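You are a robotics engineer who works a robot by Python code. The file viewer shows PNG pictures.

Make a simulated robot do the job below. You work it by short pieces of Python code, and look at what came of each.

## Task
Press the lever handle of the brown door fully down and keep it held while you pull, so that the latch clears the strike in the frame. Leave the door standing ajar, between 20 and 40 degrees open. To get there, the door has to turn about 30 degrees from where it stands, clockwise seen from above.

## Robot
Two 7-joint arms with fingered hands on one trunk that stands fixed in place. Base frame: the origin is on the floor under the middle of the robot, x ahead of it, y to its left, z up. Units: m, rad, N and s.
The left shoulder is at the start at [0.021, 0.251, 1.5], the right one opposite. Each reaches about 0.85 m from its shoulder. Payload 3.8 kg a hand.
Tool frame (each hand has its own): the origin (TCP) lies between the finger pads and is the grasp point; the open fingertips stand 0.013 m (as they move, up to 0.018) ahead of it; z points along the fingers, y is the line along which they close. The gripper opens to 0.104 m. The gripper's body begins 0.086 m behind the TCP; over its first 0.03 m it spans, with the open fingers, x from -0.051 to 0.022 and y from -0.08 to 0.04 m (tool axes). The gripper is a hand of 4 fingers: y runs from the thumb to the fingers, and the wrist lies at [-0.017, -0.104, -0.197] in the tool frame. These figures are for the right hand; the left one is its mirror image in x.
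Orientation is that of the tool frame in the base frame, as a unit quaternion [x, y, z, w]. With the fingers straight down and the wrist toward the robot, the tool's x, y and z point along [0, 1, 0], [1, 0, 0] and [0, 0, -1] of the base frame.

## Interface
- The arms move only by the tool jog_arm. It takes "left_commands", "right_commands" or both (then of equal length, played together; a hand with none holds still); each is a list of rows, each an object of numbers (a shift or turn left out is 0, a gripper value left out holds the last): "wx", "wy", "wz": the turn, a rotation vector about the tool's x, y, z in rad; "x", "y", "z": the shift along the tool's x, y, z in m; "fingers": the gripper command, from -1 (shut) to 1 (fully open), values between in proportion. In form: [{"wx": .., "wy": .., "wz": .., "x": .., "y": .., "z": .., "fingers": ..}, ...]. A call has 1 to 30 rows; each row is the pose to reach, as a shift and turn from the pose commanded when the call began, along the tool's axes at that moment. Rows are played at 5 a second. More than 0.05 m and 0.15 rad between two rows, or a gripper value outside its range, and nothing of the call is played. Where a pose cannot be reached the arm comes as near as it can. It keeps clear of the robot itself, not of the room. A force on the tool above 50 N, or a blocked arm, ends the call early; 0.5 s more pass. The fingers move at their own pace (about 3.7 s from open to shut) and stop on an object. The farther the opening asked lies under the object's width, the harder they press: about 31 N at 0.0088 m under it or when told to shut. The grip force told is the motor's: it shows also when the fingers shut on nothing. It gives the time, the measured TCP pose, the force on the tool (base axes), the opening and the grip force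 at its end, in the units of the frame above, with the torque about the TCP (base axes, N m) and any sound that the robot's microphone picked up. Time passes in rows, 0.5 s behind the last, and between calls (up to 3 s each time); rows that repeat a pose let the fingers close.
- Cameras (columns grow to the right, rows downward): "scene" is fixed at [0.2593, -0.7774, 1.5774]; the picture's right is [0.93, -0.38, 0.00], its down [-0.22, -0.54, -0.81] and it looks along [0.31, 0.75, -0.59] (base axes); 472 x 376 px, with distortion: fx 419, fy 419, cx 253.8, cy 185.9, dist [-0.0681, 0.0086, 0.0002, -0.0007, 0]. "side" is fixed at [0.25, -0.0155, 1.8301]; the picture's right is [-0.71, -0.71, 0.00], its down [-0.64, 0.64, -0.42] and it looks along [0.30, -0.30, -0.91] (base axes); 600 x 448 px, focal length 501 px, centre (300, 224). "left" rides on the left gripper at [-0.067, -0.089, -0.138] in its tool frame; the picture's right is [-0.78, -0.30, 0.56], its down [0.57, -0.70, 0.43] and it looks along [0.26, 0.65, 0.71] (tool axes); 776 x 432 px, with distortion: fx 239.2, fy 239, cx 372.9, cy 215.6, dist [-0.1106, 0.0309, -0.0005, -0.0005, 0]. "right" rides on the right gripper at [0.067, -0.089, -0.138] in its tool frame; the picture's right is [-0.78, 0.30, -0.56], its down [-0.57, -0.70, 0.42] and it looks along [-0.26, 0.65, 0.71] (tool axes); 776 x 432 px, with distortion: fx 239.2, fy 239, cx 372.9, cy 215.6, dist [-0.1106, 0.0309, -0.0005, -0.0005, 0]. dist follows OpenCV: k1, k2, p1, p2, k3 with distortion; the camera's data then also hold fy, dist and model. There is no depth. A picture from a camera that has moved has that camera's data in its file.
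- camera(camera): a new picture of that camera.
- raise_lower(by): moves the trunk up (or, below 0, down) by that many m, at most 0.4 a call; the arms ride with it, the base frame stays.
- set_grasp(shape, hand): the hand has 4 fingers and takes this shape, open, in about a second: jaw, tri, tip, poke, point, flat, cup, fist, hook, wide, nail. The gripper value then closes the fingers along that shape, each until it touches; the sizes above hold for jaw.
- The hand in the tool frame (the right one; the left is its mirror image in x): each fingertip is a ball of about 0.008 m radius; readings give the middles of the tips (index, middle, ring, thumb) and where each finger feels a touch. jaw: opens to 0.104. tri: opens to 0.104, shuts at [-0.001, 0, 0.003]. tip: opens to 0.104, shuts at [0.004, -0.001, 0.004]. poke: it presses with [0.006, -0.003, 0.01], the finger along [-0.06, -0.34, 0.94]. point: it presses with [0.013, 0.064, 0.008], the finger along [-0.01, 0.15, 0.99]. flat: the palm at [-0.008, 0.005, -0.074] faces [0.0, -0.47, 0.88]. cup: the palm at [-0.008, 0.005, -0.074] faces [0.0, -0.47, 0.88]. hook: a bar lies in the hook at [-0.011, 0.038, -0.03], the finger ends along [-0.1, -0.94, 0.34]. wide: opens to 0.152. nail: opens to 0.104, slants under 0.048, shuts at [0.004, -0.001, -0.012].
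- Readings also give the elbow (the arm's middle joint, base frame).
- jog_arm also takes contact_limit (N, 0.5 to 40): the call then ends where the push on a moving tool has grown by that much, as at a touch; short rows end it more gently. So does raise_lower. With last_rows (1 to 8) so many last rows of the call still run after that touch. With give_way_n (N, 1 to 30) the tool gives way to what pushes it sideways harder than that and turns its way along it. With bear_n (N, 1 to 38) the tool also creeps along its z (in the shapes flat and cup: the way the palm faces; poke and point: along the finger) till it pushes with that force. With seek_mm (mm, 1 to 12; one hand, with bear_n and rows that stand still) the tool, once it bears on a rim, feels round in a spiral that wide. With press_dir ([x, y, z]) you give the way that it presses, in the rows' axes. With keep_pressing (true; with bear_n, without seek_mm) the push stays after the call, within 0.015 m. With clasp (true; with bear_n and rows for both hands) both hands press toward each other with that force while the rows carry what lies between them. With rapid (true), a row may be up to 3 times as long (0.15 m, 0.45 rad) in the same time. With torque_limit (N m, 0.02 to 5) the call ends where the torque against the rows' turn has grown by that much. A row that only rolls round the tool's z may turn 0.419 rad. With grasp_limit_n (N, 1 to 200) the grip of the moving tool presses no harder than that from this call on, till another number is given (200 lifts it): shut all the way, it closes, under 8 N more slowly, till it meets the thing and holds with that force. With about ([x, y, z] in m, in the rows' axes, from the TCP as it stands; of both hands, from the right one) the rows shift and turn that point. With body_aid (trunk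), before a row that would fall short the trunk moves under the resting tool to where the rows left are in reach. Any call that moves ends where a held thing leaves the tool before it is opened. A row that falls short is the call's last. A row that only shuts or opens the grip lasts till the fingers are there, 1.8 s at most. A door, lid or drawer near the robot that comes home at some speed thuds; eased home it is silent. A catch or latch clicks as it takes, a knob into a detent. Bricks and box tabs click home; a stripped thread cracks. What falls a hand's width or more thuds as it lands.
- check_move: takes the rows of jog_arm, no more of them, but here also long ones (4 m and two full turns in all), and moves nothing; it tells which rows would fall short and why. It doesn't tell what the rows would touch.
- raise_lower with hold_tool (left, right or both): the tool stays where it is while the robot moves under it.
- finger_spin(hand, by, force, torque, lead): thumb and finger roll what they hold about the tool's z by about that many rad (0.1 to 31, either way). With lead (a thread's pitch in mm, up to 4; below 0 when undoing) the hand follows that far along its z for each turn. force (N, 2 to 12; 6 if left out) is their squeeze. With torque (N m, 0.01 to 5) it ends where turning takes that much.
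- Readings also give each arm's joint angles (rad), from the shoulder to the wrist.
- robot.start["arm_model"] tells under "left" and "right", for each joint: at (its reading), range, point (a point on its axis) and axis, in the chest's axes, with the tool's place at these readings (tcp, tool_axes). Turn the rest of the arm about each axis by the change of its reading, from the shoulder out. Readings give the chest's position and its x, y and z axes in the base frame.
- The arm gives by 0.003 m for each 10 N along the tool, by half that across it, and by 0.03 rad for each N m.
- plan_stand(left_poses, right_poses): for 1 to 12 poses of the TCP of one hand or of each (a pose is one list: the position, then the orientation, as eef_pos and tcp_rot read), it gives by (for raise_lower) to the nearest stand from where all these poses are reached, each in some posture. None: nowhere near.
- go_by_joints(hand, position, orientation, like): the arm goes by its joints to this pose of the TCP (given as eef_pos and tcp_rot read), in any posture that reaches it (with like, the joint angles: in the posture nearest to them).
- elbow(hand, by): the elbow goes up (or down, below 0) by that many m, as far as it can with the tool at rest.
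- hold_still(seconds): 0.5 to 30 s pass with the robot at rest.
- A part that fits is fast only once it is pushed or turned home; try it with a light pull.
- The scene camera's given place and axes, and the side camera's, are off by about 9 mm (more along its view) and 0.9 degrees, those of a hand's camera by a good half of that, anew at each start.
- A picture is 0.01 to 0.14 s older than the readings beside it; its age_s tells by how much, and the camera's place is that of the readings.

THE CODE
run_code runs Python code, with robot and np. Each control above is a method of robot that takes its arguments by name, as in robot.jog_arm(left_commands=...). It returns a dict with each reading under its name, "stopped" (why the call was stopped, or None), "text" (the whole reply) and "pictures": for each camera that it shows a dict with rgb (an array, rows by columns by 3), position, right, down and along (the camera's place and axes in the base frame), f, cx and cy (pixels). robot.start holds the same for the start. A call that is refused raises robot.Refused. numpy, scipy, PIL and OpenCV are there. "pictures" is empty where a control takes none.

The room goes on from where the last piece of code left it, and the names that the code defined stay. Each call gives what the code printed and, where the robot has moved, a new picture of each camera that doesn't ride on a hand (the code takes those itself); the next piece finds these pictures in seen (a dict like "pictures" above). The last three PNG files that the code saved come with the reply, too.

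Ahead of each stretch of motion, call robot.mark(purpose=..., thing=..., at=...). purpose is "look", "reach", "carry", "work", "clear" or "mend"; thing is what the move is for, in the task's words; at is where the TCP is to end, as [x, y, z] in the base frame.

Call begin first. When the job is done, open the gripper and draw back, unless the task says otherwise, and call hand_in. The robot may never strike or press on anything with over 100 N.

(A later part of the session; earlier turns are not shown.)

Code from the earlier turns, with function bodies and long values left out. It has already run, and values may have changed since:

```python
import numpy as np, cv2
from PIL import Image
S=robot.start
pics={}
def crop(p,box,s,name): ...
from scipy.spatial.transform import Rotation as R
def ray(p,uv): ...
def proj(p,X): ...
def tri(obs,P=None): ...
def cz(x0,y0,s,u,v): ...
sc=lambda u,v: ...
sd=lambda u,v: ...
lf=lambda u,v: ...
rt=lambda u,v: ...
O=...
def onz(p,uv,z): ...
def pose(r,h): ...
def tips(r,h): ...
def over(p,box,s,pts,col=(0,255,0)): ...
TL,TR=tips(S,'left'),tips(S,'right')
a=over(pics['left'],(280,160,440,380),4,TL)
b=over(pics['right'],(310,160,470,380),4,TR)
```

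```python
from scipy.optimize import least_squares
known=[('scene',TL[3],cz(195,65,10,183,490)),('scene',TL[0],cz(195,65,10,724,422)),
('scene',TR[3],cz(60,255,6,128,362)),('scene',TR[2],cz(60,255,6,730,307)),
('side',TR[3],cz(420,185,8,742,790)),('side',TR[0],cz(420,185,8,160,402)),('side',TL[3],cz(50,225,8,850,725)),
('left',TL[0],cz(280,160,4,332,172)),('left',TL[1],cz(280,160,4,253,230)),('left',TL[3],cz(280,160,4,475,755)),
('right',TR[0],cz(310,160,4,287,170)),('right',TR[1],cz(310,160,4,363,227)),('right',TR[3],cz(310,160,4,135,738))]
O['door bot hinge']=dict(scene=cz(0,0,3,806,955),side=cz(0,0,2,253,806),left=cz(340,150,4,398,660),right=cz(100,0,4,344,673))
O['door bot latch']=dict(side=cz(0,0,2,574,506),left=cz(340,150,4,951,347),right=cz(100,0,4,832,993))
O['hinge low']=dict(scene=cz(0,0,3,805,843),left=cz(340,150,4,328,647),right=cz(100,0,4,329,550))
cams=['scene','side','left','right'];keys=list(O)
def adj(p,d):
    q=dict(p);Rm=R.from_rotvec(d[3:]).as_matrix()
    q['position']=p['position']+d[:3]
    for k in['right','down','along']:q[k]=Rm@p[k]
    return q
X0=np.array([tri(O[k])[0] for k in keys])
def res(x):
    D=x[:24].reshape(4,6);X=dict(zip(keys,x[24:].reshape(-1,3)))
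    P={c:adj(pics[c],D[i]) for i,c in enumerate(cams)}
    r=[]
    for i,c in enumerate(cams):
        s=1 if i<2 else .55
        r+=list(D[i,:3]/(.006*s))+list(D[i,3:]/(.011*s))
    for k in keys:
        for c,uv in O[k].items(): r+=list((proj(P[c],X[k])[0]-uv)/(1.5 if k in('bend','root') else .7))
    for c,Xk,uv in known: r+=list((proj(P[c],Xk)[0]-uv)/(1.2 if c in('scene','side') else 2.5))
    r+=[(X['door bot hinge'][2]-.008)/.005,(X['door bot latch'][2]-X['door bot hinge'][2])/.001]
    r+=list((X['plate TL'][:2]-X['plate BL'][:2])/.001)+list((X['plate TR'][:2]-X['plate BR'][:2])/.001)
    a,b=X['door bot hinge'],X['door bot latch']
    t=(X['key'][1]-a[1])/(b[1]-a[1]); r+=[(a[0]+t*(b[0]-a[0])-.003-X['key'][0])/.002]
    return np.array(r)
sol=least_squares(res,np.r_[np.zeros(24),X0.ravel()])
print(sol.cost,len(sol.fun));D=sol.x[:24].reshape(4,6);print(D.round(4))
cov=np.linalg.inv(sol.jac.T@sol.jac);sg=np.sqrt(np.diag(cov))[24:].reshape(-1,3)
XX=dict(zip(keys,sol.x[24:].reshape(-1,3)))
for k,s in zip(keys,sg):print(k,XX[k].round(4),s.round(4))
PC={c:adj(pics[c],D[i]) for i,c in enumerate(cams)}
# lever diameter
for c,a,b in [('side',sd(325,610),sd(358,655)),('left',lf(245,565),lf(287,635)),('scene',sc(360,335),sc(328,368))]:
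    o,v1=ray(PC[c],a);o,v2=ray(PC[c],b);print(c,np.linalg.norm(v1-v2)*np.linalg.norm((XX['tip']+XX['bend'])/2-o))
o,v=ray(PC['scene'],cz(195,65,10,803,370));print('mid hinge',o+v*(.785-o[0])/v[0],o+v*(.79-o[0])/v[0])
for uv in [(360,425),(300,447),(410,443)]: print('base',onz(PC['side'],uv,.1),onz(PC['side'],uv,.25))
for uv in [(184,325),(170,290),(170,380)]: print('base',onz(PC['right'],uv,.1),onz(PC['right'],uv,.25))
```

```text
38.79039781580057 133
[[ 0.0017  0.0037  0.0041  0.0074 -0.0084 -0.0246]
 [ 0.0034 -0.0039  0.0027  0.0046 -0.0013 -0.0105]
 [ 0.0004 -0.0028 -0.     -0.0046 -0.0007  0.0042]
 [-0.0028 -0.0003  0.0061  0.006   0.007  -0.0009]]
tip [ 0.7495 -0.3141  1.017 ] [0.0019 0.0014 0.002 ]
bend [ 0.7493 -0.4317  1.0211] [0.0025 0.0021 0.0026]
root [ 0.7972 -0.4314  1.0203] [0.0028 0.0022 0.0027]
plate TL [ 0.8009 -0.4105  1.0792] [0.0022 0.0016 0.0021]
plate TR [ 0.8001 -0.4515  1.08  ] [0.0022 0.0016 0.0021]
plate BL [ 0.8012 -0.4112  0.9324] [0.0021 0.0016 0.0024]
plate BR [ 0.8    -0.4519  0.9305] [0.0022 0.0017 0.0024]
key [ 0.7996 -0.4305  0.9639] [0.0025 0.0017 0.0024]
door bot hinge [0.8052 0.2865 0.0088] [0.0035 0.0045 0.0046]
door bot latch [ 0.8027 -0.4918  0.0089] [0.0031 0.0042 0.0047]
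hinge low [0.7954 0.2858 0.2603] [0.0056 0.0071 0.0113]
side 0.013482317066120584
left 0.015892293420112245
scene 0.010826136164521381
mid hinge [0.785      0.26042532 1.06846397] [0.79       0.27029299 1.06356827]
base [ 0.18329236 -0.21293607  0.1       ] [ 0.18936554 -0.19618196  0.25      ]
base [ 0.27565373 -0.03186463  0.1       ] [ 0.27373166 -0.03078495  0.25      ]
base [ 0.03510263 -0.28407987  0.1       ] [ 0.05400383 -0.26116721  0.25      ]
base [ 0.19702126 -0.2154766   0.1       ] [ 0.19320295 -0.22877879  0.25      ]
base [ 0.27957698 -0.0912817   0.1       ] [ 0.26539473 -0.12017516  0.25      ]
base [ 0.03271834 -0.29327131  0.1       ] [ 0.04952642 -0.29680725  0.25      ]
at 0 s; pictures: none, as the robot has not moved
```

```python
AM=S['arm_model']
def fk(h,q,allp=False):
    m=AM[h];Rm=np.eye(3);t=np.zeros(3);pts=[]
    for i in range(7):
        p=np.array(m['point'][i]);a=np.array(m['axis'][i]);a=a/np.linalg.norm(a)
        pts.append(Rm@p+t)
        Ri=R.from_rotvec(a*(q[i]-m['at'][i])).as_matrix()
        t=t+Rm@(p-Ri@p);Rm=Rm@Ri
    P=Rm@np.array(m['tcp'])+t;M=Rm@np.array(m['tool_axes']).T
    return (P,M,np.array(pts)) if allp else (P,M)
def ik(h,P,M,q0,chest,w=0.01):
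    rg=np.array(AM[h]['range'])
    def f(q):
        p,m=fk(h,q);return np.r_[p+chest-P,0.2*R.from_matrix(M.T@m).as_rotvec(),w*0.2*(q-q0)]
    s=least_squares(f,np.clip(q0,rg[:,0]+.011,rg[:,1]-.011),bounds=(rg[:,0]+.01,rg[:,1]-.01))
    return s.x,np.linalg.norm(s.fun[:6])
M0=np.array([[0,1,0],[1,0,0],[0,0,-1.]]).T
Rx=lambda a:R.from_rotvec([a,0,0]).as_matrix();Ry=lambda a:R.from_rotvec([0,a,0]).as_matrix();Rz=lambda a:R.from_rotvec([0,0,a]).as_matrix()
rad=np.radians
PIV=np.array([0.7495,-0.431,1.019]);HINGE=np.array([0.796,0.288,0]);HK=np.array([-0.011,0.038,-0.03])
def gp(tilt,lev,door,arm=0.075,hk=HK):
    M=Rx(-rad(lev))@Ry(-rad(tilt))@M0
    b=PIV+Rx(-rad(lev))@np.array([0,arm,0])
    P=b-M@hk
    Z=Rz(-rad(door));return HINGE+Z@(P-HINGE),Z@M
pq=lambda PM:list(map(float,PM[0]))+list(map(float,R.from_matrix(PM[1]).as_quat()))
path=[(0,0),(20,0),(45,0),(45,10),(45,20),(45,30),(20,30),(0,30)]
for tilt in [20,30,40,50]:
    r=robot.plan_stand(right_poses=[pq(gp(tilt,l,d)) for l,d in path]);print(tilt,r['text'])
C0=np.array(S['chest position'])
for tilt,dz in [(30,-.2),(40,-.25)]:
    q=np.array(S['right_joint angles']);ch=C0+[0,0,dz]
    p0,m0=fk('right',q);p0=p0+ch;P1,M1=gp(tilt,0,0)
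    for t in np.linspace(0,1,12): q,e=ik('right',p0+(P1-p0)*t,Ry(-rad(tilt*t))@M0,q,ch)
    for l,d in path:
        P,M=gp(tilt,l,d);q,e=ik('right',P,M,q,ch);pts=fk('right',q,True)[2]+ch
        print(tilt,l,d,q.round(2),round(e,4),'elbow',pts[3].round(2),'wrist',pts[5].round(2))
```

```text
20 by: -0.2
30 by: -0.2
40 by: -0.3
50 by: -0.3
30 0 0 [ 0.85  0.56 -0.78  1.    0.35 -0.4   0.59] 0.0 elbow [ 0.25 -0.4   1.13] wrist [ 0.54 -0.36  1.09]
30 20 0 [ 0.82  0.49 -0.77  0.94 -0.05 -0.44  0.6 ] 0.0 elbow [ 0.25 -0.38  1.12] wrist [ 0.54 -0.34  1.06]
30 45 0 [ 0.83  0.41 -0.83  0.77 -0.57 -0.46  0.71] 0.0 elbow [ 0.26 -0.36  1.11] wrist [ 0.54 -0.33  1.02]
30 45 10 [ 0.5   0.58 -0.77  1.45 -0.53 -1.01  0.65] 0.0 elbow [ 0.18 -0.41  1.06] wrist [ 0.44 -0.28  1.02]
30 45 20 [ 0.28  0.55 -0.77  1.81 -0.69 -1.43  0.66] 0.0 elbow [ 0.12 -0.4   1.03] wrist [ 0.35 -0.21  1.02]
30 45 30 [ 0.14  0.4  -0.87  1.96 -0.95 -1.8   0.64] 0.0 elbow [ 0.08 -0.36  1.  ] wrist [ 0.27 -0.12  1.02]
30 20 30 [ 0.1   0.38 -0.77  2.11 -0.85 -1.68  0.9 ] 0.0 elbow [ 0.07 -0.35  1.  ] wrist [ 0.26 -0.13  1.06]
30 0 30 [ 0.04  0.38 -0.68  2.23 -0.77 -1.57  1.11] 0.0 elbow [ 0.06 -0.35  1.  ] wrist [ 0.25 -0.15  1.09]
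40 0 0 [ 0.79  0.57 -0.68  1.1   0.08 -0.34  0.78] 0.0 elbow [ 0.24 -0.41  1.07] wrist [ 0.53 -0.36  1.06]
40 20 0 [ 0.77  0.52 -0.68  1.04 -0.21 -0.34  0.69] 0.0 elbow [ 0.24 -0.4   1.06] wrist [ 0.53 -0.35  1.03]
40 45 0 [ 0.75  0.47 -0.65  0.92 -0.66 -0.32  0.66] 0.0 elbow [ 0.24 -0.38  1.05] wrist [ 0.53 -0.36  1.  ]
40 45 10 [ 0.4   0.6  -0.59  1.57 -0.61 -0.83  0.57] 0.0 elbow [ 0.15 -0.42  1.01] wrist [ 0.43 -0.3   1.  ]
40 45 20 [ 0.15  0.54 -0.58  1.94 -0.8  -1.23  0.54] 0.0 elbow [ 0.09 -0.4   0.97] wrist [ 0.33 -0.23  1.  ]
40 45 30 [-0.01  0.37 -0.71  2.11 -1.12 -1.56  0.49] 0.0 elbow [ 0.04 -0.35  0.94] wrist [ 0.25 -0.14  1.  ]
40 20 30 [-0.02  0.3  -0.65  2.19 -1.05 -1.48  0.77] 0.0 elbow [ 0.04 -0.33  0.94] wrist [ 0.25 -0.14  1.03]
40 0 30 [-0.04  0.26 -0.59  2.27 -0.98 -1.41  0.99] 0.0 elbow [ 0.03 -0.32  0.93] wrist [ 0.24 -0.14  1.06]
at 0 s; pictures: scene, side
```

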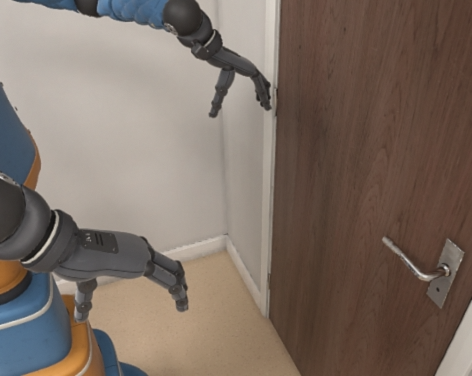

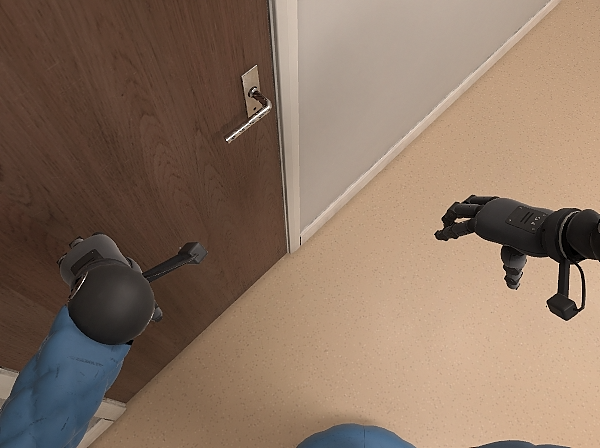

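```python
robot.mark(purpose='reach',thing='lever handle of the brown door',at=[float(v) for v in gp(40,0,0)[0]])
r=robot.set_grasp(shape='hook',hand='right');print(r['text'])
last=r
def cam(c):
    p=robot.camera(camera=c)['pictures'][c]
    i=cams.index(c)
    if i<2: return adj(p,D[i])
    Mt=pose(last,c)[1]@pose(S,c)[1].T
    return adj(p,np.r_[Mt@D[i,:3],Mt@D[i,3:]])
T=tips(r,'right');p,M=pose(r,'right')
bar=[p+M@(HK+[s,0,0]) for s in np.linspace(-.06,.04,21)]
def over2(p,box,s,sets):
    im=over(p,box,s,[])
    for pts,col in zip(sets,[(0,255,0),(255,0,0),(0,128,255),(255,255,0)]):
        for X in pts:
            u,v=proj(p,X)[0];cv2.circle(im,(int((u+.5-box[0])*s),int((v+.5-box[1])*s)),3,col,-1)
    return im
h1={c:cam(c) for c in ['scene','side','right']}
Image.fromarray(over2(h1['scene'],(40,215,210,335),6,[T,bar])).save('a.png')
Image.fromarray(over2(h1['side'],(420,175,560,300),7,[T,bar])).save('b.png')
Image.fromarray(over2(h1['right'],(230,90,560,380),3,[T,bar])).save('c.png')
```

```text
time: 1.6
left_eef_pos: [0.5653, -0.0055, 1.1992]
left_tcp_rot: [0.706, 0.708, -0.001, -0.001]
left_contact_force: [-0.1, 0.2, 0.6]
left_moment: [0.02, 0.01, 0.01]
left_finger_gap: 0.1037
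left_grasp_force: 0.0
left_shape: jaw
left_fingertips: [[-0.012, 0.0594, 0.003], [0.0107, 0.0597, 0.0045], [0.0352, 0.0597, -0.0003], [0.0001, -0.0597, 0.0008]]
left_joint angles: [1.232, 0.185, -1.417, 1.424, -2.525, 1.384, -1.887]
left_elbow: [0.3274, 0.2803, 1.3952]
right_eef_pos: [0.2568, -0.388, 1.1527]
right_tcp_rot: [0.707, 0.707, -0.001, -0.001]
right_contact_force: [0.7, 0.2, 0.1]
right_moment: [-0.01, 0.02, 0.01]
right_finger_gap: 0.04
right_grasp_force: 0.0
right_shape: hook
right_fingertips: [[0.0098, 0.0341, -0.0149], [-0.0113, 0.0398, -0.0086], [-0.0321, 0.0345, -0.0125], [0.0493, 0.0482, -0.0414]]
right_joint angles: [-0.141, 1.913, -0.859, 2.51, -0.161, -0.705, 1.915]
right_elbow: [0.0514, -0.5617, 1.5831]
trunk travel left (down, up): [-0.65, 0.106]
chest position: [0.0048, -0.0032, 1.4994]
chest axes: [[1.0, 0.0, -0.0046], [0.0, 1.0, 0.0014], [0.0046, -0.0014, 1.0]]
at 2 s; pictures: scene, side, a.png, b.png, c.png
```

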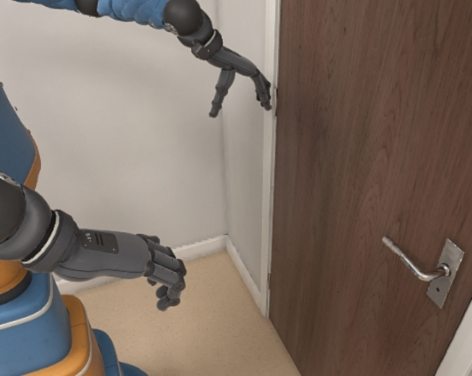

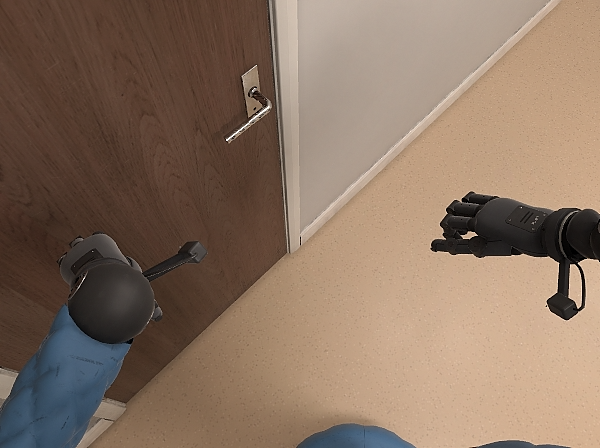

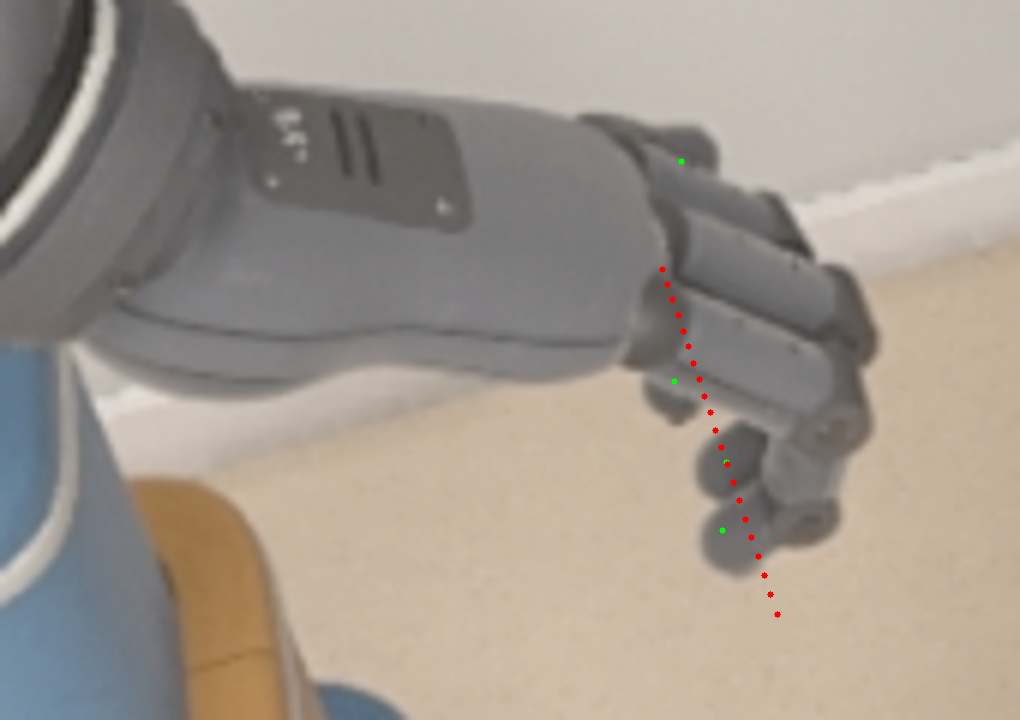

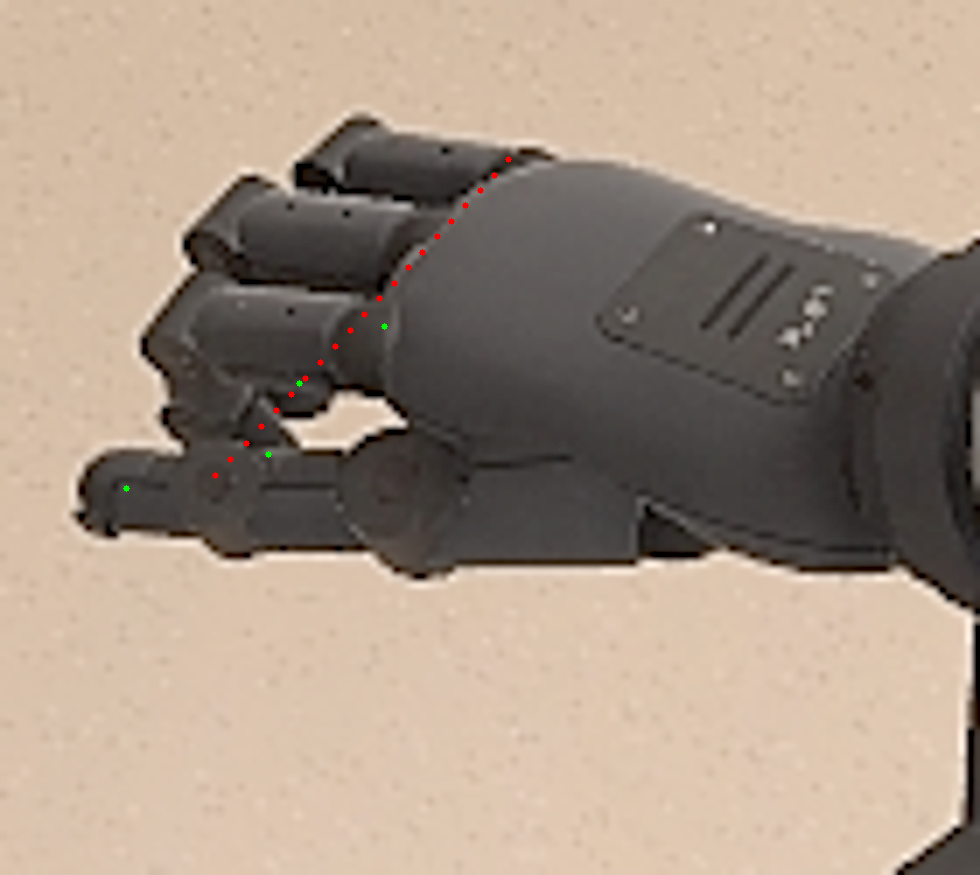

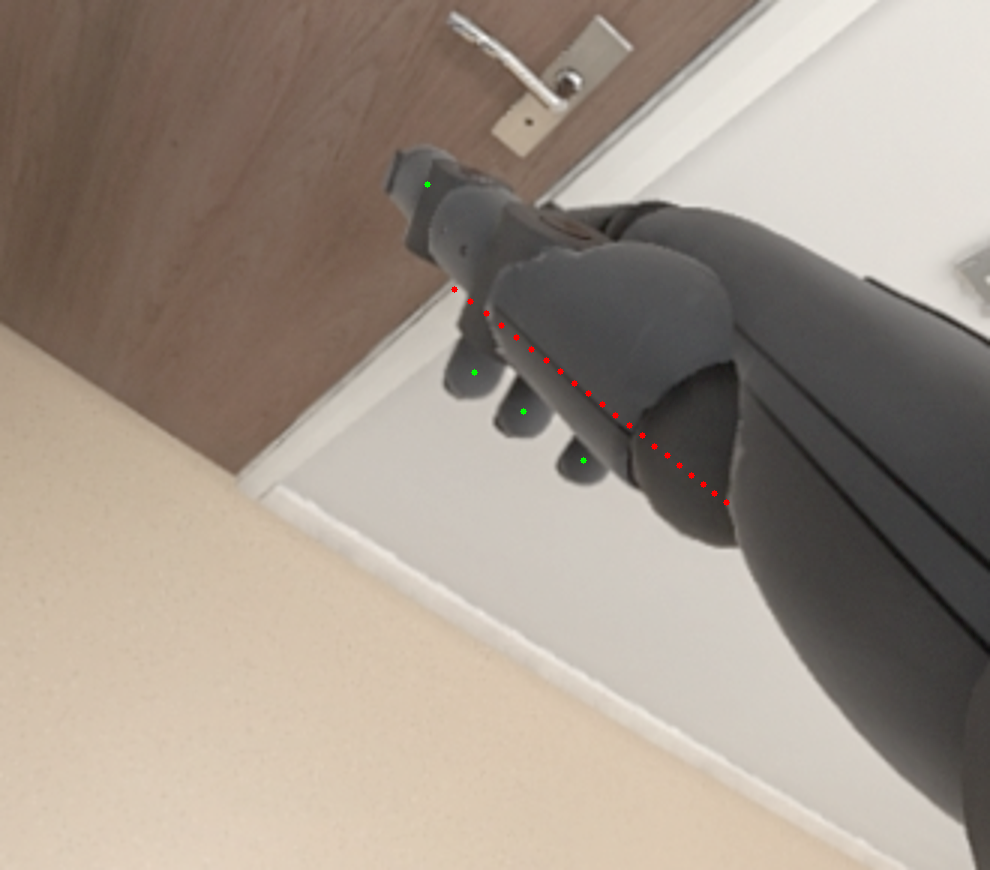

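```python
def toolplane(pc,uv,xt,p,M):
    o,v=ray(pc,uv);o=M.T@(o-p);v=M.T@v;return o+v*(xt-o[0])/v[0]
s6=lambda u,v:cz(40,215,6,u-9,v-7)
for n,uv,xt in [('ring MCP',(668,318),-.036),('ring PIP',(828,432),-.043),('ring DIP',(812,522),-.041),('ring tip',(735,540),-.032),('mid PIP',(838,315),-.011),('palm edge',(560,378),-.042),('palm edge',(400,368),-.042),('palm edge',(240,397),-.042)]:
    print(n,toolplane(h1['scene'],s6(*uv),xt,p,M).round(4))
s7=lambda u,v:cz(420,175,7,u,v)
for n,uv,xt in [('idx PIP',(190,335),.013),('mid PIP',(235,232),-.011),('ring PIP',(345,165),-.035),('idx DIP',(200,405),.011),('idx MCP',(370,343),.013),('thumb ip',(225,500),.043),('thumb mcp',(405,500),.035)]:
    print(n,toolplane(h1['side'],s7(*uv),xt,p,M).round(4))
import matplotlib;matplotlib.use('Agg');import matplotlib.pyplot as plt
```

```text
ring MCP [-0.036   0.0303 -0.0824]
ring PIP [-0.043   0.0556 -0.0468]
ring DIP [-0.041  0.05  -0.02 ]
ring tip [-0.032   0.035  -0.0112]
mid PIP [-0.011   0.0663 -0.0448]
palm edge [-0.042   0.0087 -0.0811]
palm edge [-0.042  -0.0175 -0.0947]
palm edge [-0.042  -0.0443 -0.0984]
idx PIP [ 0.013   0.0598 -0.0397]
mid PIP [-0.011   0.0672 -0.0413]
ring PIP [-0.035   0.0598 -0.0477]
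idx DIP [ 0.011   0.0509 -0.0157]
idx MCP [ 0.013   0.0305 -0.0799]
thumb ip [ 0.043   0.0322 -0.0515]
thumb mcp [ 0.035   0.0068 -0.0807]
Traceback (most recent call last):
  File "code8", line 10, in <module>
    import matplotlib;matplotlib.use('Agg');import matplotlib.pyplot as plt
    ^^^^^^^^^^^^^^^^^
ModuleNotFoundError: No module named 'matplotlib'
at 2 s; pictures: none, as the robot has not moved
```

```python
print('left wall',onz(PC['scene'],(226.5,251),0),onz(PC['scene'],(182,263),0),onz(PC['right'],(86,110),0))
from scipy.spatial.transform import Slerp
CMD={h:pose(last,h) for h in['left','right']}
def rows_from(h,poses,fing=None,base=None):
    p0,M0_=base or CMD[h];out=[]
    for i,(P,M) in enumerate(poses):
        d=M0_.T@(P-p0);w=R.from_matrix(M0_.T@M).as_rotvec()
        row=dict(x=float(d[0]),y=float(d[1]),z=float(d[2]),wx=float(w[0]),wy=float(w[1]),wz=float(w[2]))
        if fing is not None: row['fingers']=float(fing[i] if np.ndim(fing) else fing)
        out.append(row)
    return out
def ease(n,k=0.5):
    t=np.arange(1,n+1)/n;return (1-k)*t+k*(3*t*t-2*t**3)
def lin(A,B,ts):
    s=Slerp([0,1],R.from_matrix([A[1],B[1]]));return [(A[0]+(B[0]-A[0])*t,s(min(t,1)).as_matrix()) for t in ts]
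TILT=42;MG=Ry(-rad(TILT))@M0
RA=(np.array([0.63,-0.355,1.075]),MG);LA=(np.array([0.42,0.20,1.17]),M0)
pr=lin(CMD['right'],RA,ease(14));pl=lin(CMD['left'],LA,ease(14))
print(robot.check_move(right_commands=rows_from('right',pr),left_commands=rows_from('left',pl))['text'])
for h,pp in[('right',pr),('left',pl)]:
    q=np.array(last[h+'_joint angles'])
    for P,M in pp:
        q,e=ik(h,P,M,q,C0);pts=fk(h,q,True)[2]+C0
        print(h,q.round(2),round(e,4),pts[3].round(2),pts[5].round(2))
```

```text
left wall [0.7867889  0.77139147 0.        ] [0.54307758 0.77937522 0.        ] [0.78024449 0.77385993 0.        ]
every row is in reach
left fingertips at the last pose, as now bent (base frame): [[0.478, 0.19, 1.167], [0.479, 0.213, 1.166], [0.479, 0.237, 1.17], [0.359, 0.202, 1.169]]
right fingertips at the last pose, as now bent (base frame): [[0.644, -0.343, 1.11], [0.652, -0.364, 1.109], [0.647, -0.386, 1.109], [0.637, -0.303, 1.139]]
right [-0.16  1.86 -0.81  2.47 -0.13 -0.71  1.87] 0.0 [ 0.05 -0.57  1.57] [ 0.16 -0.4   1.34]
right [-0.16  1.79 -0.76  2.43 -0.11 -0.72  1.81] 0.0 [ 0.05 -0.57  1.55] [ 0.18 -0.4   1.33]
right [-0.16  1.69 -0.7   2.38 -0.09 -0.73  1.73] 0.0 [ 0.05 -0.57  1.52] [ 0.19 -0.4   1.32]
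right [-0.13  1.58 -0.67  2.31 -0.07 -0.74  1.63] 0.0 [ 0.04 -0.57  1.48] [ 0.21 -0.4   1.31]
right [-0.07  1.46 -0.66  2.23 -0.07 -0.73  1.53] 0.0 [ 0.04 -0.57  1.44] [ 0.23 -0.39  1.29]
right [-0.01  1.34 -0.67  2.14 -0.09 -0.71  1.46] 0.0 [ 0.04 -0.56  1.41] [ 0.25 -0.39  1.28]
right [ 0.05  1.23 -0.68  2.04 -0.14 -0.67  1.42] 0.0 [ 0.05 -0.55  1.38] [ 0.28 -0.39  1.26]
right [ 0.11  1.12 -0.68  1.93 -0.21 -0.62  1.39] 0.0 [ 0.06 -0.53  1.35] [ 0.3  -0.39  1.24]
right [ 0.16  1.01 -0.67  1.81 -0.29 -0.56  1.38] 0.0 [ 0.07 -0.52  1.32] [ 0.32 -0.38  1.22]
right [ 0.2   0.91 -0.65  1.68 -0.38 -0.49  1.39] 0.0 [ 0.09 -0.49  1.3 ] [ 0.35 -0.38  1.21]
right [ 0.23  0.8  -0.61  1.55 -0.49 -0.4   1.41] 0.0 [ 0.1  -0.47  1.28] [ 0.37 -0.38  1.19]
right [ 0.25  0.69 -0.54  1.43 -0.62 -0.31  1.43] 0.0 [ 0.11 -0.44  1.26] [ 0.39 -0.38  1.17]
right [ 0.27  0.57 -0.44  1.31 -0.75 -0.21  1.43] 0.0 [ 0.12 -0.42  1.24] [ 0.41 -0.37  1.16]
right [ 0.29  0.46 -0.31  1.21 -0.86 -0.1   1.4 ] 0.0 [ 0.13 -0.39  1.23] [ 0.42 -0.37  1.15]
left [ 1.22  0.21 -1.42  1.46 -2.53  1.39 -1.88] 0.0 [0.32 0.29 1.39] [0.46 0.02 1.39]
left [ 1.21  0.26 -1.42  1.52 -2.53  1.4  -1.86] 0.0 [0.32 0.3  1.39] [0.45 0.03 1.39]
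left [ 1.2   0.31 -1.42  1.59 -2.54  1.41 -1.85] 0.0 [0.32 0.32 1.39] [0.44 0.05 1.39]
left [ 1.19  0.37 -1.43  1.67 -2.54  1.43 -1.83] 0.0 [0.31 0.34 1.39] [0.43 0.06 1.39]
left [ 1.17  0.43 -1.43  1.75 -2.55  1.43 -1.82] 0.0 [0.31 0.36 1.39] [0.41 0.08 1.39]
left [ 1.16  0.49 -1.43  1.83 -2.56  1.44 -1.8 ] 0.0 [0.3  0.38 1.38] [0.4  0.1  1.38]
left [ 1.14  0.56 -1.43  1.9  -2.57  1.44 -1.79] 0.0 [0.29 0.39 1.38] [0.39 0.11 1.38]
left [ 1.13  0.62 -1.44  1.97 -2.58  1.44 -1.78] 0.0 [0.28 0.41 1.38] [0.38 0.13 1.38]
left [ 1.11  0.69 -1.44  2.04 -2.59  1.43 -1.78] 0.0 [0.26 0.43 1.38] [0.36 0.15 1.38]
left [ 1.09  0.75 -1.45  2.09 -2.6   1.42 -1.77] 0.0 [0.25 0.45 1.39] [0.35 0.17 1.37]
left [ 1.08  0.81 -1.45  2.14 -2.61  1.4  -1.77] 0.0 [0.24 0.46 1.39] [0.34 0.18 1.37]
left [ 1.07  0.87 -1.45  2.18 -2.62  1.39 -1.77] 0.0 [0.23 0.48 1.39] [0.33 0.2  1.37]
left [ 1.05  0.91 -1.46  2.21 -2.63  1.37 -1.76] 0.0 [0.22 0.49 1.39] [0.32 0.21 1.37]
left [ 1.05  0.95 -1.46  2.24 -2.64  1.35 -1.76] 0.0 [0.21 0.49 1.4 ] [0.32 0.22 1.37]
at 2 s; pictures: scene, side
```

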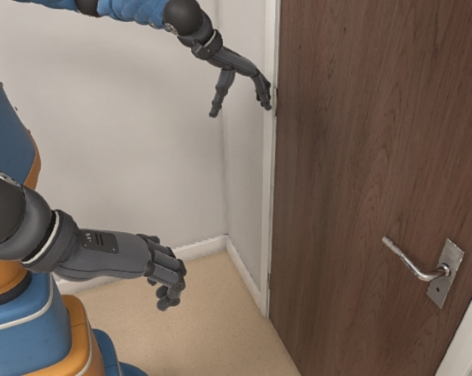

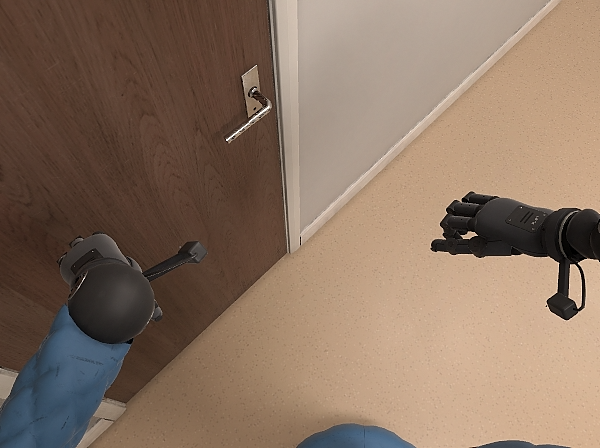

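```python
RA=(np.array([0.63,-0.346,1.06]),MG)
pr=lin(CMD['right'],RA,ease(14));pl=lin(CMD['left'],LA,ease(14))
robot.mark(purpose='reach',thing='lever handle of the brown door',at=[0.75,-0.344,0.97])
last=robot.jog_arm(right_commands=rows_from('right',pr),left_commands=rows_from('left',pl));print(last['text'])
CMD={'right':RA,'left':LA}
if last['stopped'] is None:
    last=robot.raise_lower(by=-0.27,hold_tool='right');print(last['text'])
h2={c:cam(c) for c in ['scene','side','right','left']};r2=last
Image.fromarray(np.vstack([h2['left']['rgb'],h2['right']['rgb']])).save('c.png')
```

```text
time: 5.8
left_eef_pos: [0.4194, 0.2025, 1.1694]
left_tcp_rot: [0.707, 0.707, -0.001, -0.001]
left_contact_force: [0.0, 0.2, -0.6]
left_moment: [0.03, 0.03, -0.01]
left_finger_gap: 0.1037
left_grasp_force: 0.1
left_shape: jaw
left_fingertips: [[-0.012, 0.0594, 0.003], [0.0107, 0.0597, 0.0045], [0.0352, 0.0597, -0.0003], [0.0001, -0.0597, 0.0008]]
left_joint angles: [1.065, 0.956, -1.48, 2.25, -2.639, 1.351, -1.751]
left_elbow: [0.2079, 0.4964, 1.4026]
right_eef_pos: [0.629, -0.3453, 1.0621]
right_tcp_rot: [0.66, 0.66, 0.255, 0.253]
right_contact_force: [-0.4, -0.3, -0.2]
right_moment: [-0.02, 0.0, 0.01]
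right_finger_gap: 0.0399
right_grasp_force: 0.0
right_shape: hook
right_fingertips: [[0.0104, 0.0331, -0.0159], [-0.011, 0.0381, -0.0096], [-0.0335, 0.0323, -0.0153], [0.0493, 0.0482, -0.0414]]
right_joint angles: [0.271, 0.384, -0.232, 1.185, -0.913, -0.058, 1.356]
right_elbow: [0.1297, -0.3641, 1.2191]
left joints allow a turn about the tool's z of: [0.873, -5.236]
right joints allow a turn about the tool's z of: [4.363, -5.236]
trunk travel left (down, up): [-0.65, 0.106]
chest position: [0.0037, -0.0, 1.5006]
chest axes: [[1.0, 0.0, -0.0047], [0.0, 1.0, 0.0001], [0.0047, -0.0001, 1.0]]
time: 10.4
left_eef_pos: [0.4188, 0.2024, 0.9007]
left_tcp_rot: [0.707, 0.707, -0.001, -0.001]
left_contact_force: [0.6, 0.0, 0.4]
left_moment: [-0.01, -0.01, 0.0]
left_finger_gap: 0.1037
left_grasp_force: 0.1
left_shape: jaw
left_fingertips: [[-0.012, 0.0594, 0.003], [0.0107, 0.0597, 0.0045], [0.0352, 0.0597, -0.0003], [0.0001, -0.0597, 0.0008]]
left_joint angles: [0.965, 0.974, -1.323, 2.344, -2.691, 1.438, -1.789]
left_elbow: [0.2091, 0.5003, 1.1054]
right_eef_pos: [0.63, -0.3436, 1.0629]
right_tcp_rot: [0.66, 0.66, 0.255, 0.253]
right_contact_force: [1.0, 0.3, 0.0]
right_moment: [-0.02, 0.0, -0.03]
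right_finger_gap: 0.0399
right_grasp_force: 0.1
right_shape: hook
right_fingertips: [[0.0104, 0.0331, -0.0159], [-0.011, 0.0381, -0.0096], [-0.0335, 0.0323, -0.0153], [0.0493, 0.0482, -0.0414]]
right_joint angles: [0.726, 1.075, -0.71, 1.958, 0.089, -0.752, 1.138]
right_elbow: [0.1696, -0.5248, 1.1058]
trunk travel left (down, up): [-0.38, 0.376]
chest position: [0.031, -0.0009, 1.2288]
chest axes: [[0.9971, 0.0, -0.0762], [0.0, 1.0, 0.0003], [0.0762, -0.0003, 0.9971]]
at 10 s; pictures: scene, side, c.png
```

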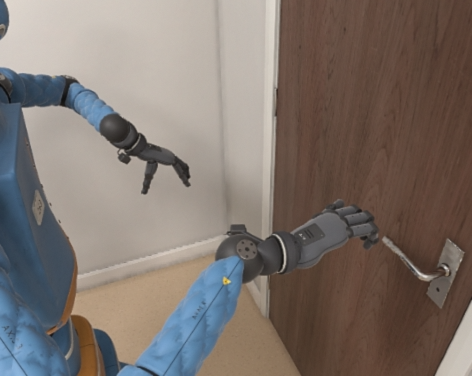

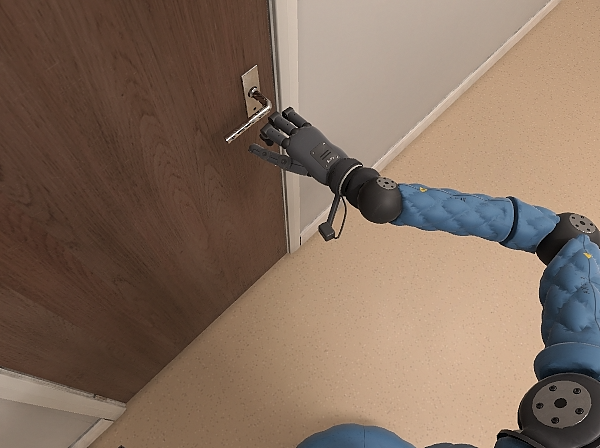

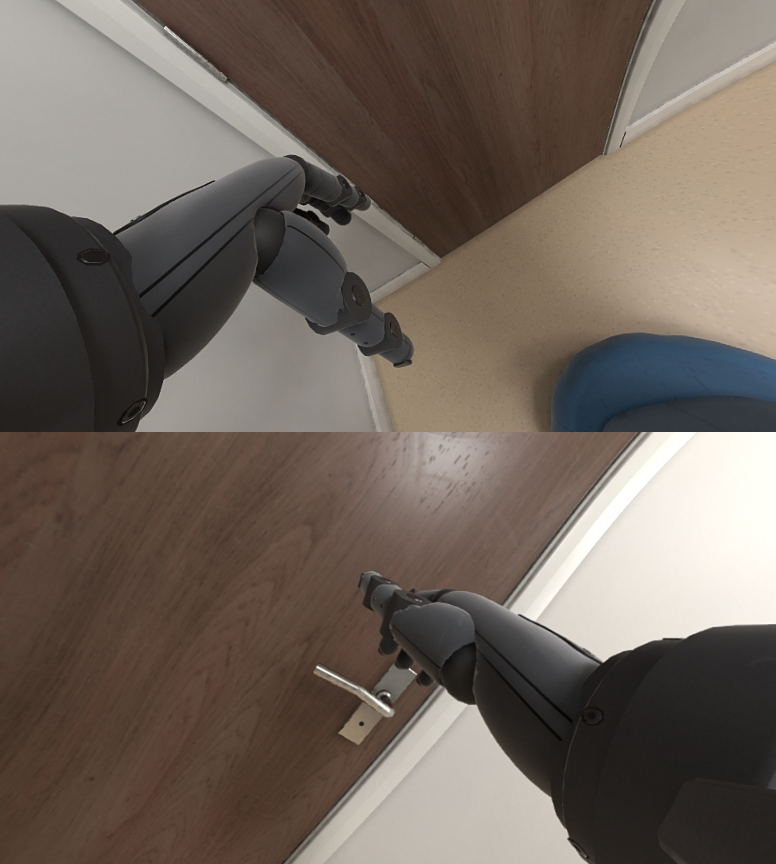

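```python
T=tips(last,'right');feat=[XX[k] for k in keys]
a=over2(h2['scene'],(335,190,472,320),7,[T,feat]);Image.fromarray(a).save('a.png')
a=over2(h2['side'],(215,55,325,175),7,[T,feat]);b=over2(h2['right'],(305,200,445,320),7,[T,feat]);Image.fromarray(np.hstack([a,b])).save('b.png')
hl=[[.796,.288,z] for z in np.arange(0,1.3,.05)]
Image.fromarray(over2(h2['left'],(140,0,640,290),3,[hl,feat])).save('c.png')
```

```text
at 10 s; pictures: a.png, b.png, c.png
```

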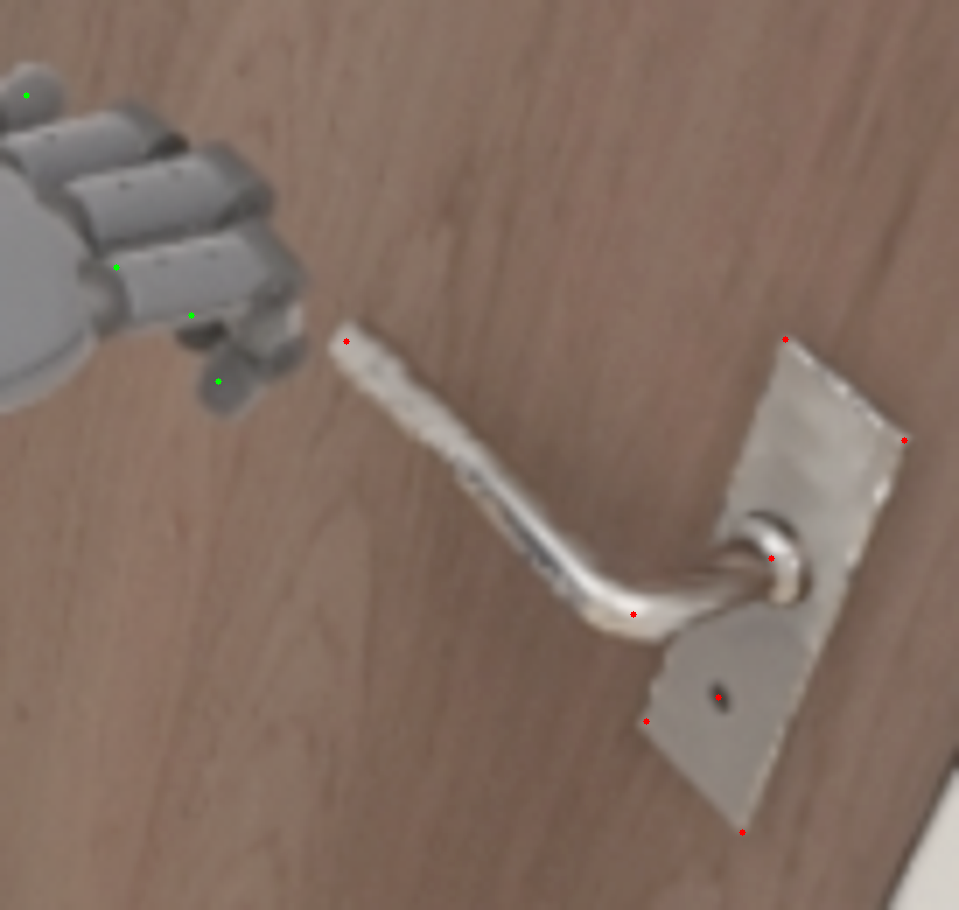

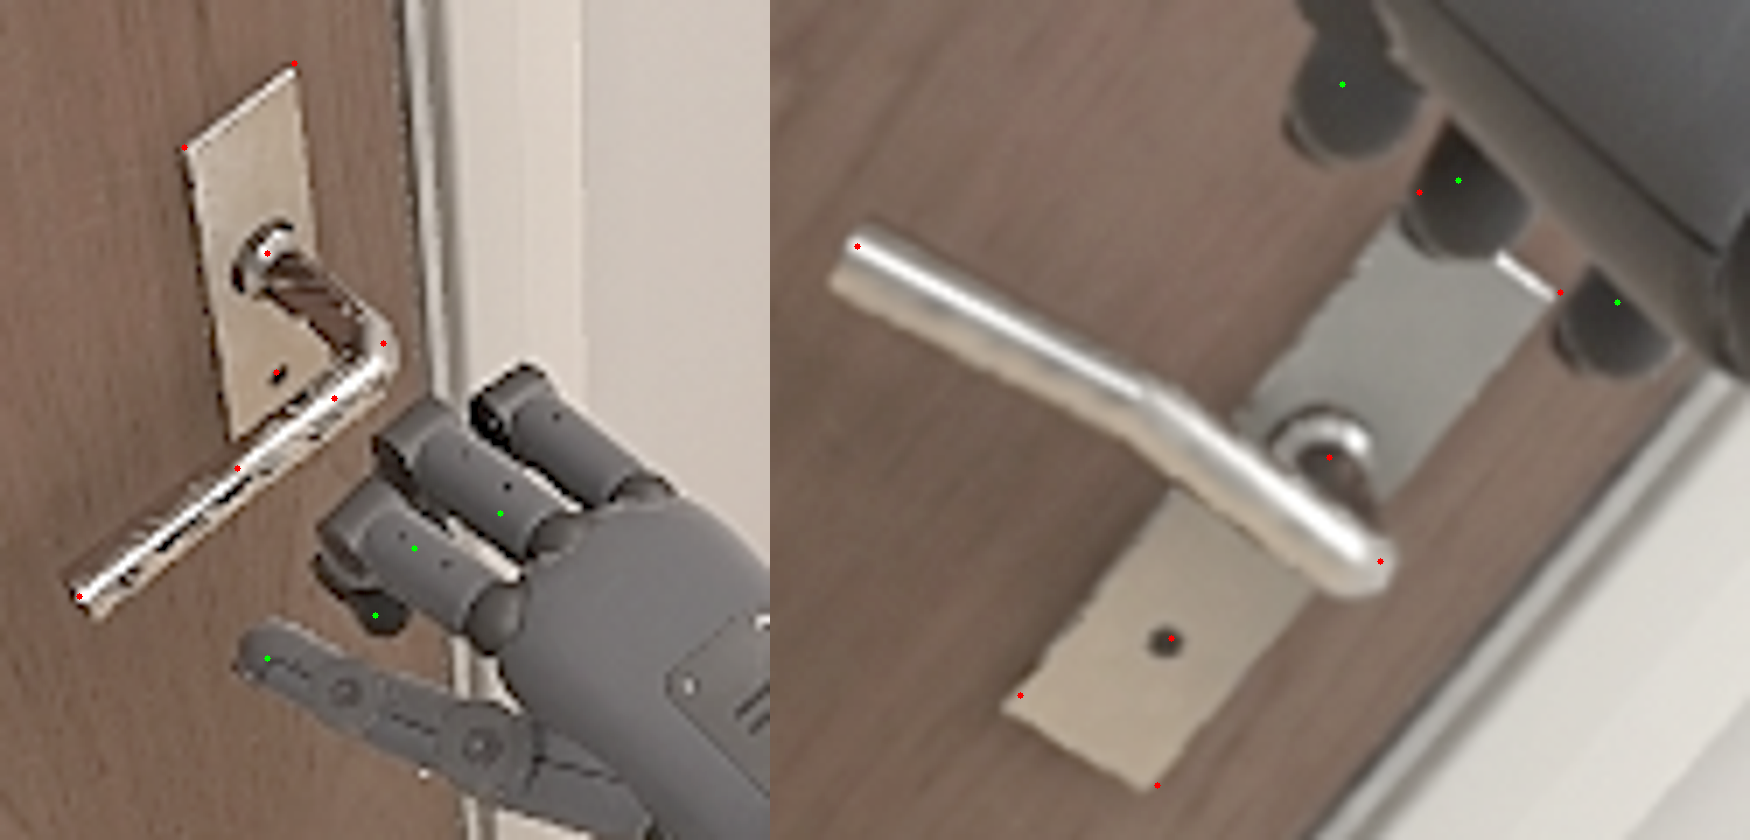

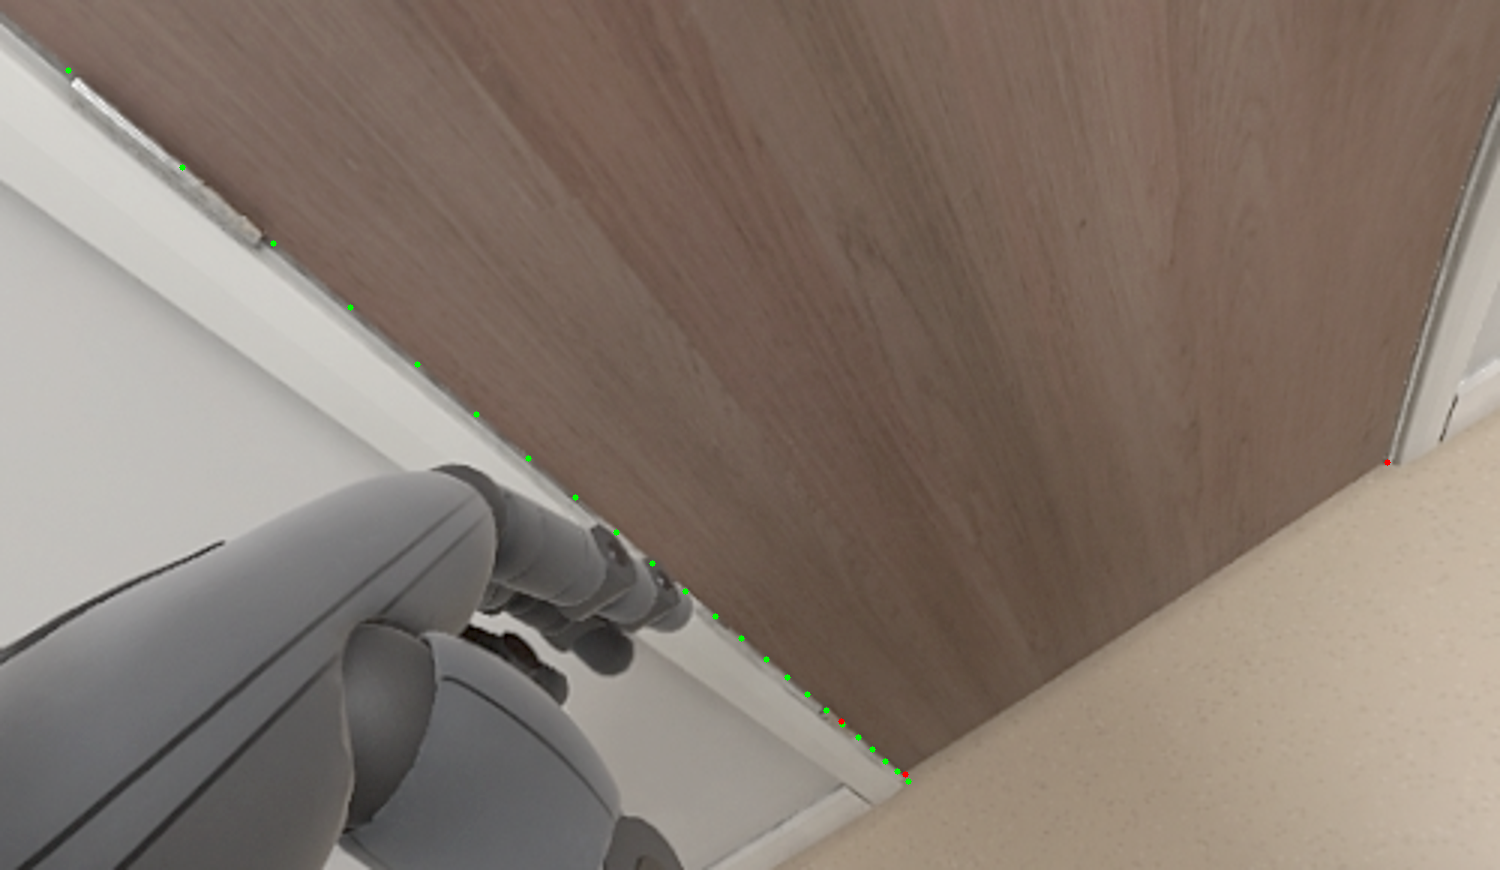

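```python
PP=dict(PC);PP['r2']=h2['right']
print('kink',tri(dict(scene=cz(335,190,7,465,460),side=cz(215,55,7,236,478),r2=cz(305,200,7,380,405),left=lf(402,490),right=rt(372,372)),PP))
print('tip',tri(dict(O['tip'],r2=cz(305,200,7,82,250)),PP))
print('bend',tri(dict(scene=cz(335,190,7,632,610),side=cz(215,55,7,366,356),r2=cz(305,200,7,585,555),left=lf(710,265)),PP))
print('root',tri(dict(O['root'],r2=cz(305,200,7,552,455)),PP))
print('key',tri(dict(O['key'],r2=cz(305,200,7,396,642)),PP))
HINGE=np.array([0.796,0.290,0])
CMD['right']=(np.array(last['right_eef_pos']),MG)
for hk in [np.array([-.011,.033,-.047]),np.array([-.011,.01,-.056])]:
    pp=[gp(TILT,l,d,0.076,hk) for l,d in [(0,0),(20,0),(45,0),(45,10),(45,20),(45,25),(45,30),(20,30),(0,30)]]
    print(robot.check_move(right_commands=rows_from('right',pp))['text'])
```

```text
kink (array([ 0.74347224, -0.36950843,  1.02546336]), {'scene': array([-0.4, -1.2]), 'side': array([ 0.1, -0.6]), 'r2': array([-1.3, -2.2]), 'left': array([-0.6,  2.8]), 'right': array([1.5, 1.7])})
tip (array([ 0.74945254, -0.31416119,  1.01648596]), {'scene': array([0.6, 0.2]), 'side': array([-0.2,  0.2]), 'left': array([0.7, 0.9]), 'right': array([-0. , -0.6]), 'r2': array([ 0.6, -0.1])})
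bend (array([ 0.75167761, -0.42843184,  1.01915262]), {'scene': array([-0.3, -0.3]), 'side': array([ 0.5, -0.9]), 'r2': array([0.6, 0. ]), 'left': array([-1.8,  2.3])})
root (array([ 0.79754748, -0.43098555,  1.02005181]), {'scene': array([-0.4, -0.3]), 'side': array([-0.1, -0.6]), 'left': array([-0.6,  0.4]), 'right': array([-0.3,  0.3]), 'r2': array([0.7, 0.2])})
key (array([ 0.7998182 , -0.43036861,  0.96338826]), {'scene': array([-0.2,  0.1]), 'side': array([-0.3, -0.2]), 'right': array([-0.2,  0.3]), 'r2': array([ 0.5, -0.4])})
every row is in reach
right fingertips at the last pose, as now bent (base frame): [[0.461, -0.238, 0.994], [0.457, -0.26, 0.993], [0.439, -0.275, 0.992], [0.476, -0.201, 1.022]]
every row is in reach
right fingertips at the last pose, as now bent (base frame): [[0.481, -0.25, 1.003], [0.477, -0.272, 1.001], [0.459, -0.287, 1.001], [0.496, -0.212, 1.031]]
at 10 s; pictures: scene, side
```

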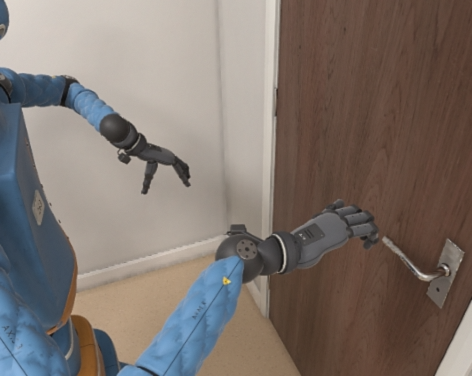

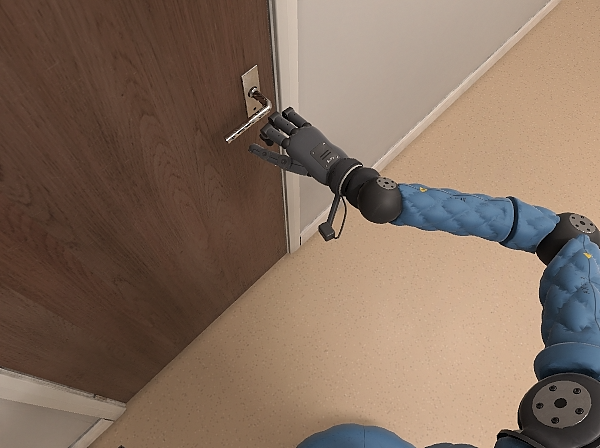

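```python
def show(r):
    print('\n'.join(l for l in r['text'].split('\n') if not l.startswith(('left','trunk','chest axes','right joints'))))
RB=(np.array([0.755,-0.341,1.025]),MG)
n=7;ts=ease(n,0.7);A=CMD['right'][0]
pr=[(np.array([A[0]+(RB[0][0]-A[0])*t,A[1]+(RB[0][1]-A[1])*t,A[2]+(RB[0][2]-A[2])*((i+1)/n)**2]),MG) for i,t in enumerate(ts)]
robot.mark(purpose='reach',thing='lever handle of the brown door',at=[0.755,-0.341,0.969])
last=robot.jog_arm(right_commands=rows_from('right',pr));show(last)
err=np.array(last['right_eef_pos'])-RB[0]
if last['stopped'] is None and np.linalg.norm(err)<0.005:
    CMD['right']=(np.array(last['right_eef_pos']),MG)
    pr=[(np.array([0.755,-0.341,z]),MG) for z in np.linspace(1.02,0.969,11)]
    last=robot.jog_arm(right_commands=rows_from('right',pr),contact_limit=5);show(last)
def look(box1=(340,190,472,340),box2=(190,50,325,185)):
    h={c:cam(c) for c in ['scene','side','right']};T=tips(last,'right')
    Image.fromarray(over2(h['scene'],box1,6,[T])).save('a.png')
    Image.fromarray(over2(h['side'],box2,6,[T])).save('b.png')
    Image.fromarray(over2(h['right'],(270,90,560,330),4,[T])).save('c.png')
    return h
h3=look()
```

```text
time: 12.2
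right_eef_pos: [0.754, -0.3417, 1.0229]
right_tcp_rot: [0.66, 0.661, 0.253, 0.252]
right_contact_force: [-0.5, 0.2, -0.1]
right_moment: [-0.02, -0.02, 0.02]
right_finger_gap: 0.0399
right_grasp_force: 0.0
right_shape: hook
right_fingertips: [[0.0104, 0.0331, -0.0159], [-0.011, 0.0381, -0.0096], [-0.0335, 0.0323, -0.0153], [0.0493, 0.0482, -0.0414]]
right_joint angles: [0.953, 0.73, -0.81, 1.353, 0.117, -0.496, 0.929]
right_elbow: [0.2592, -0.4472, 1.0787]
chest position: [0.0303, -0.0007, 1.2289]
time: 14.9
right_eef_pos: [0.7553, -0.3402, 0.9689]
right_tcp_rot: [0.659, 0.66, 0.255, 0.254]
right_contact_force: [0.5, -0.3, -0.5]
right_moment: [0.01, -0.01, -0.02]
right_finger_gap: 0.0399
right_grasp_force: 0.0
right_shape: hook
right_fingertips: [[0.0104, 0.0331, -0.0159], [-0.011, 0.0381, -0.0096], [-0.0335, 0.0323, -0.0153], [0.0493, 0.0482, -0.0414]]
right_joint angles: [0.864, 0.658, -0.757, 1.25, -0.04, -0.394, 0.995]
right_elbow: [0.2541, -0.4317, 1.0536]
chest position: [0.0303, -0.0006, 1.2284]
at 15 s; pictures: scene, side, a.png, b.png, c.png
```

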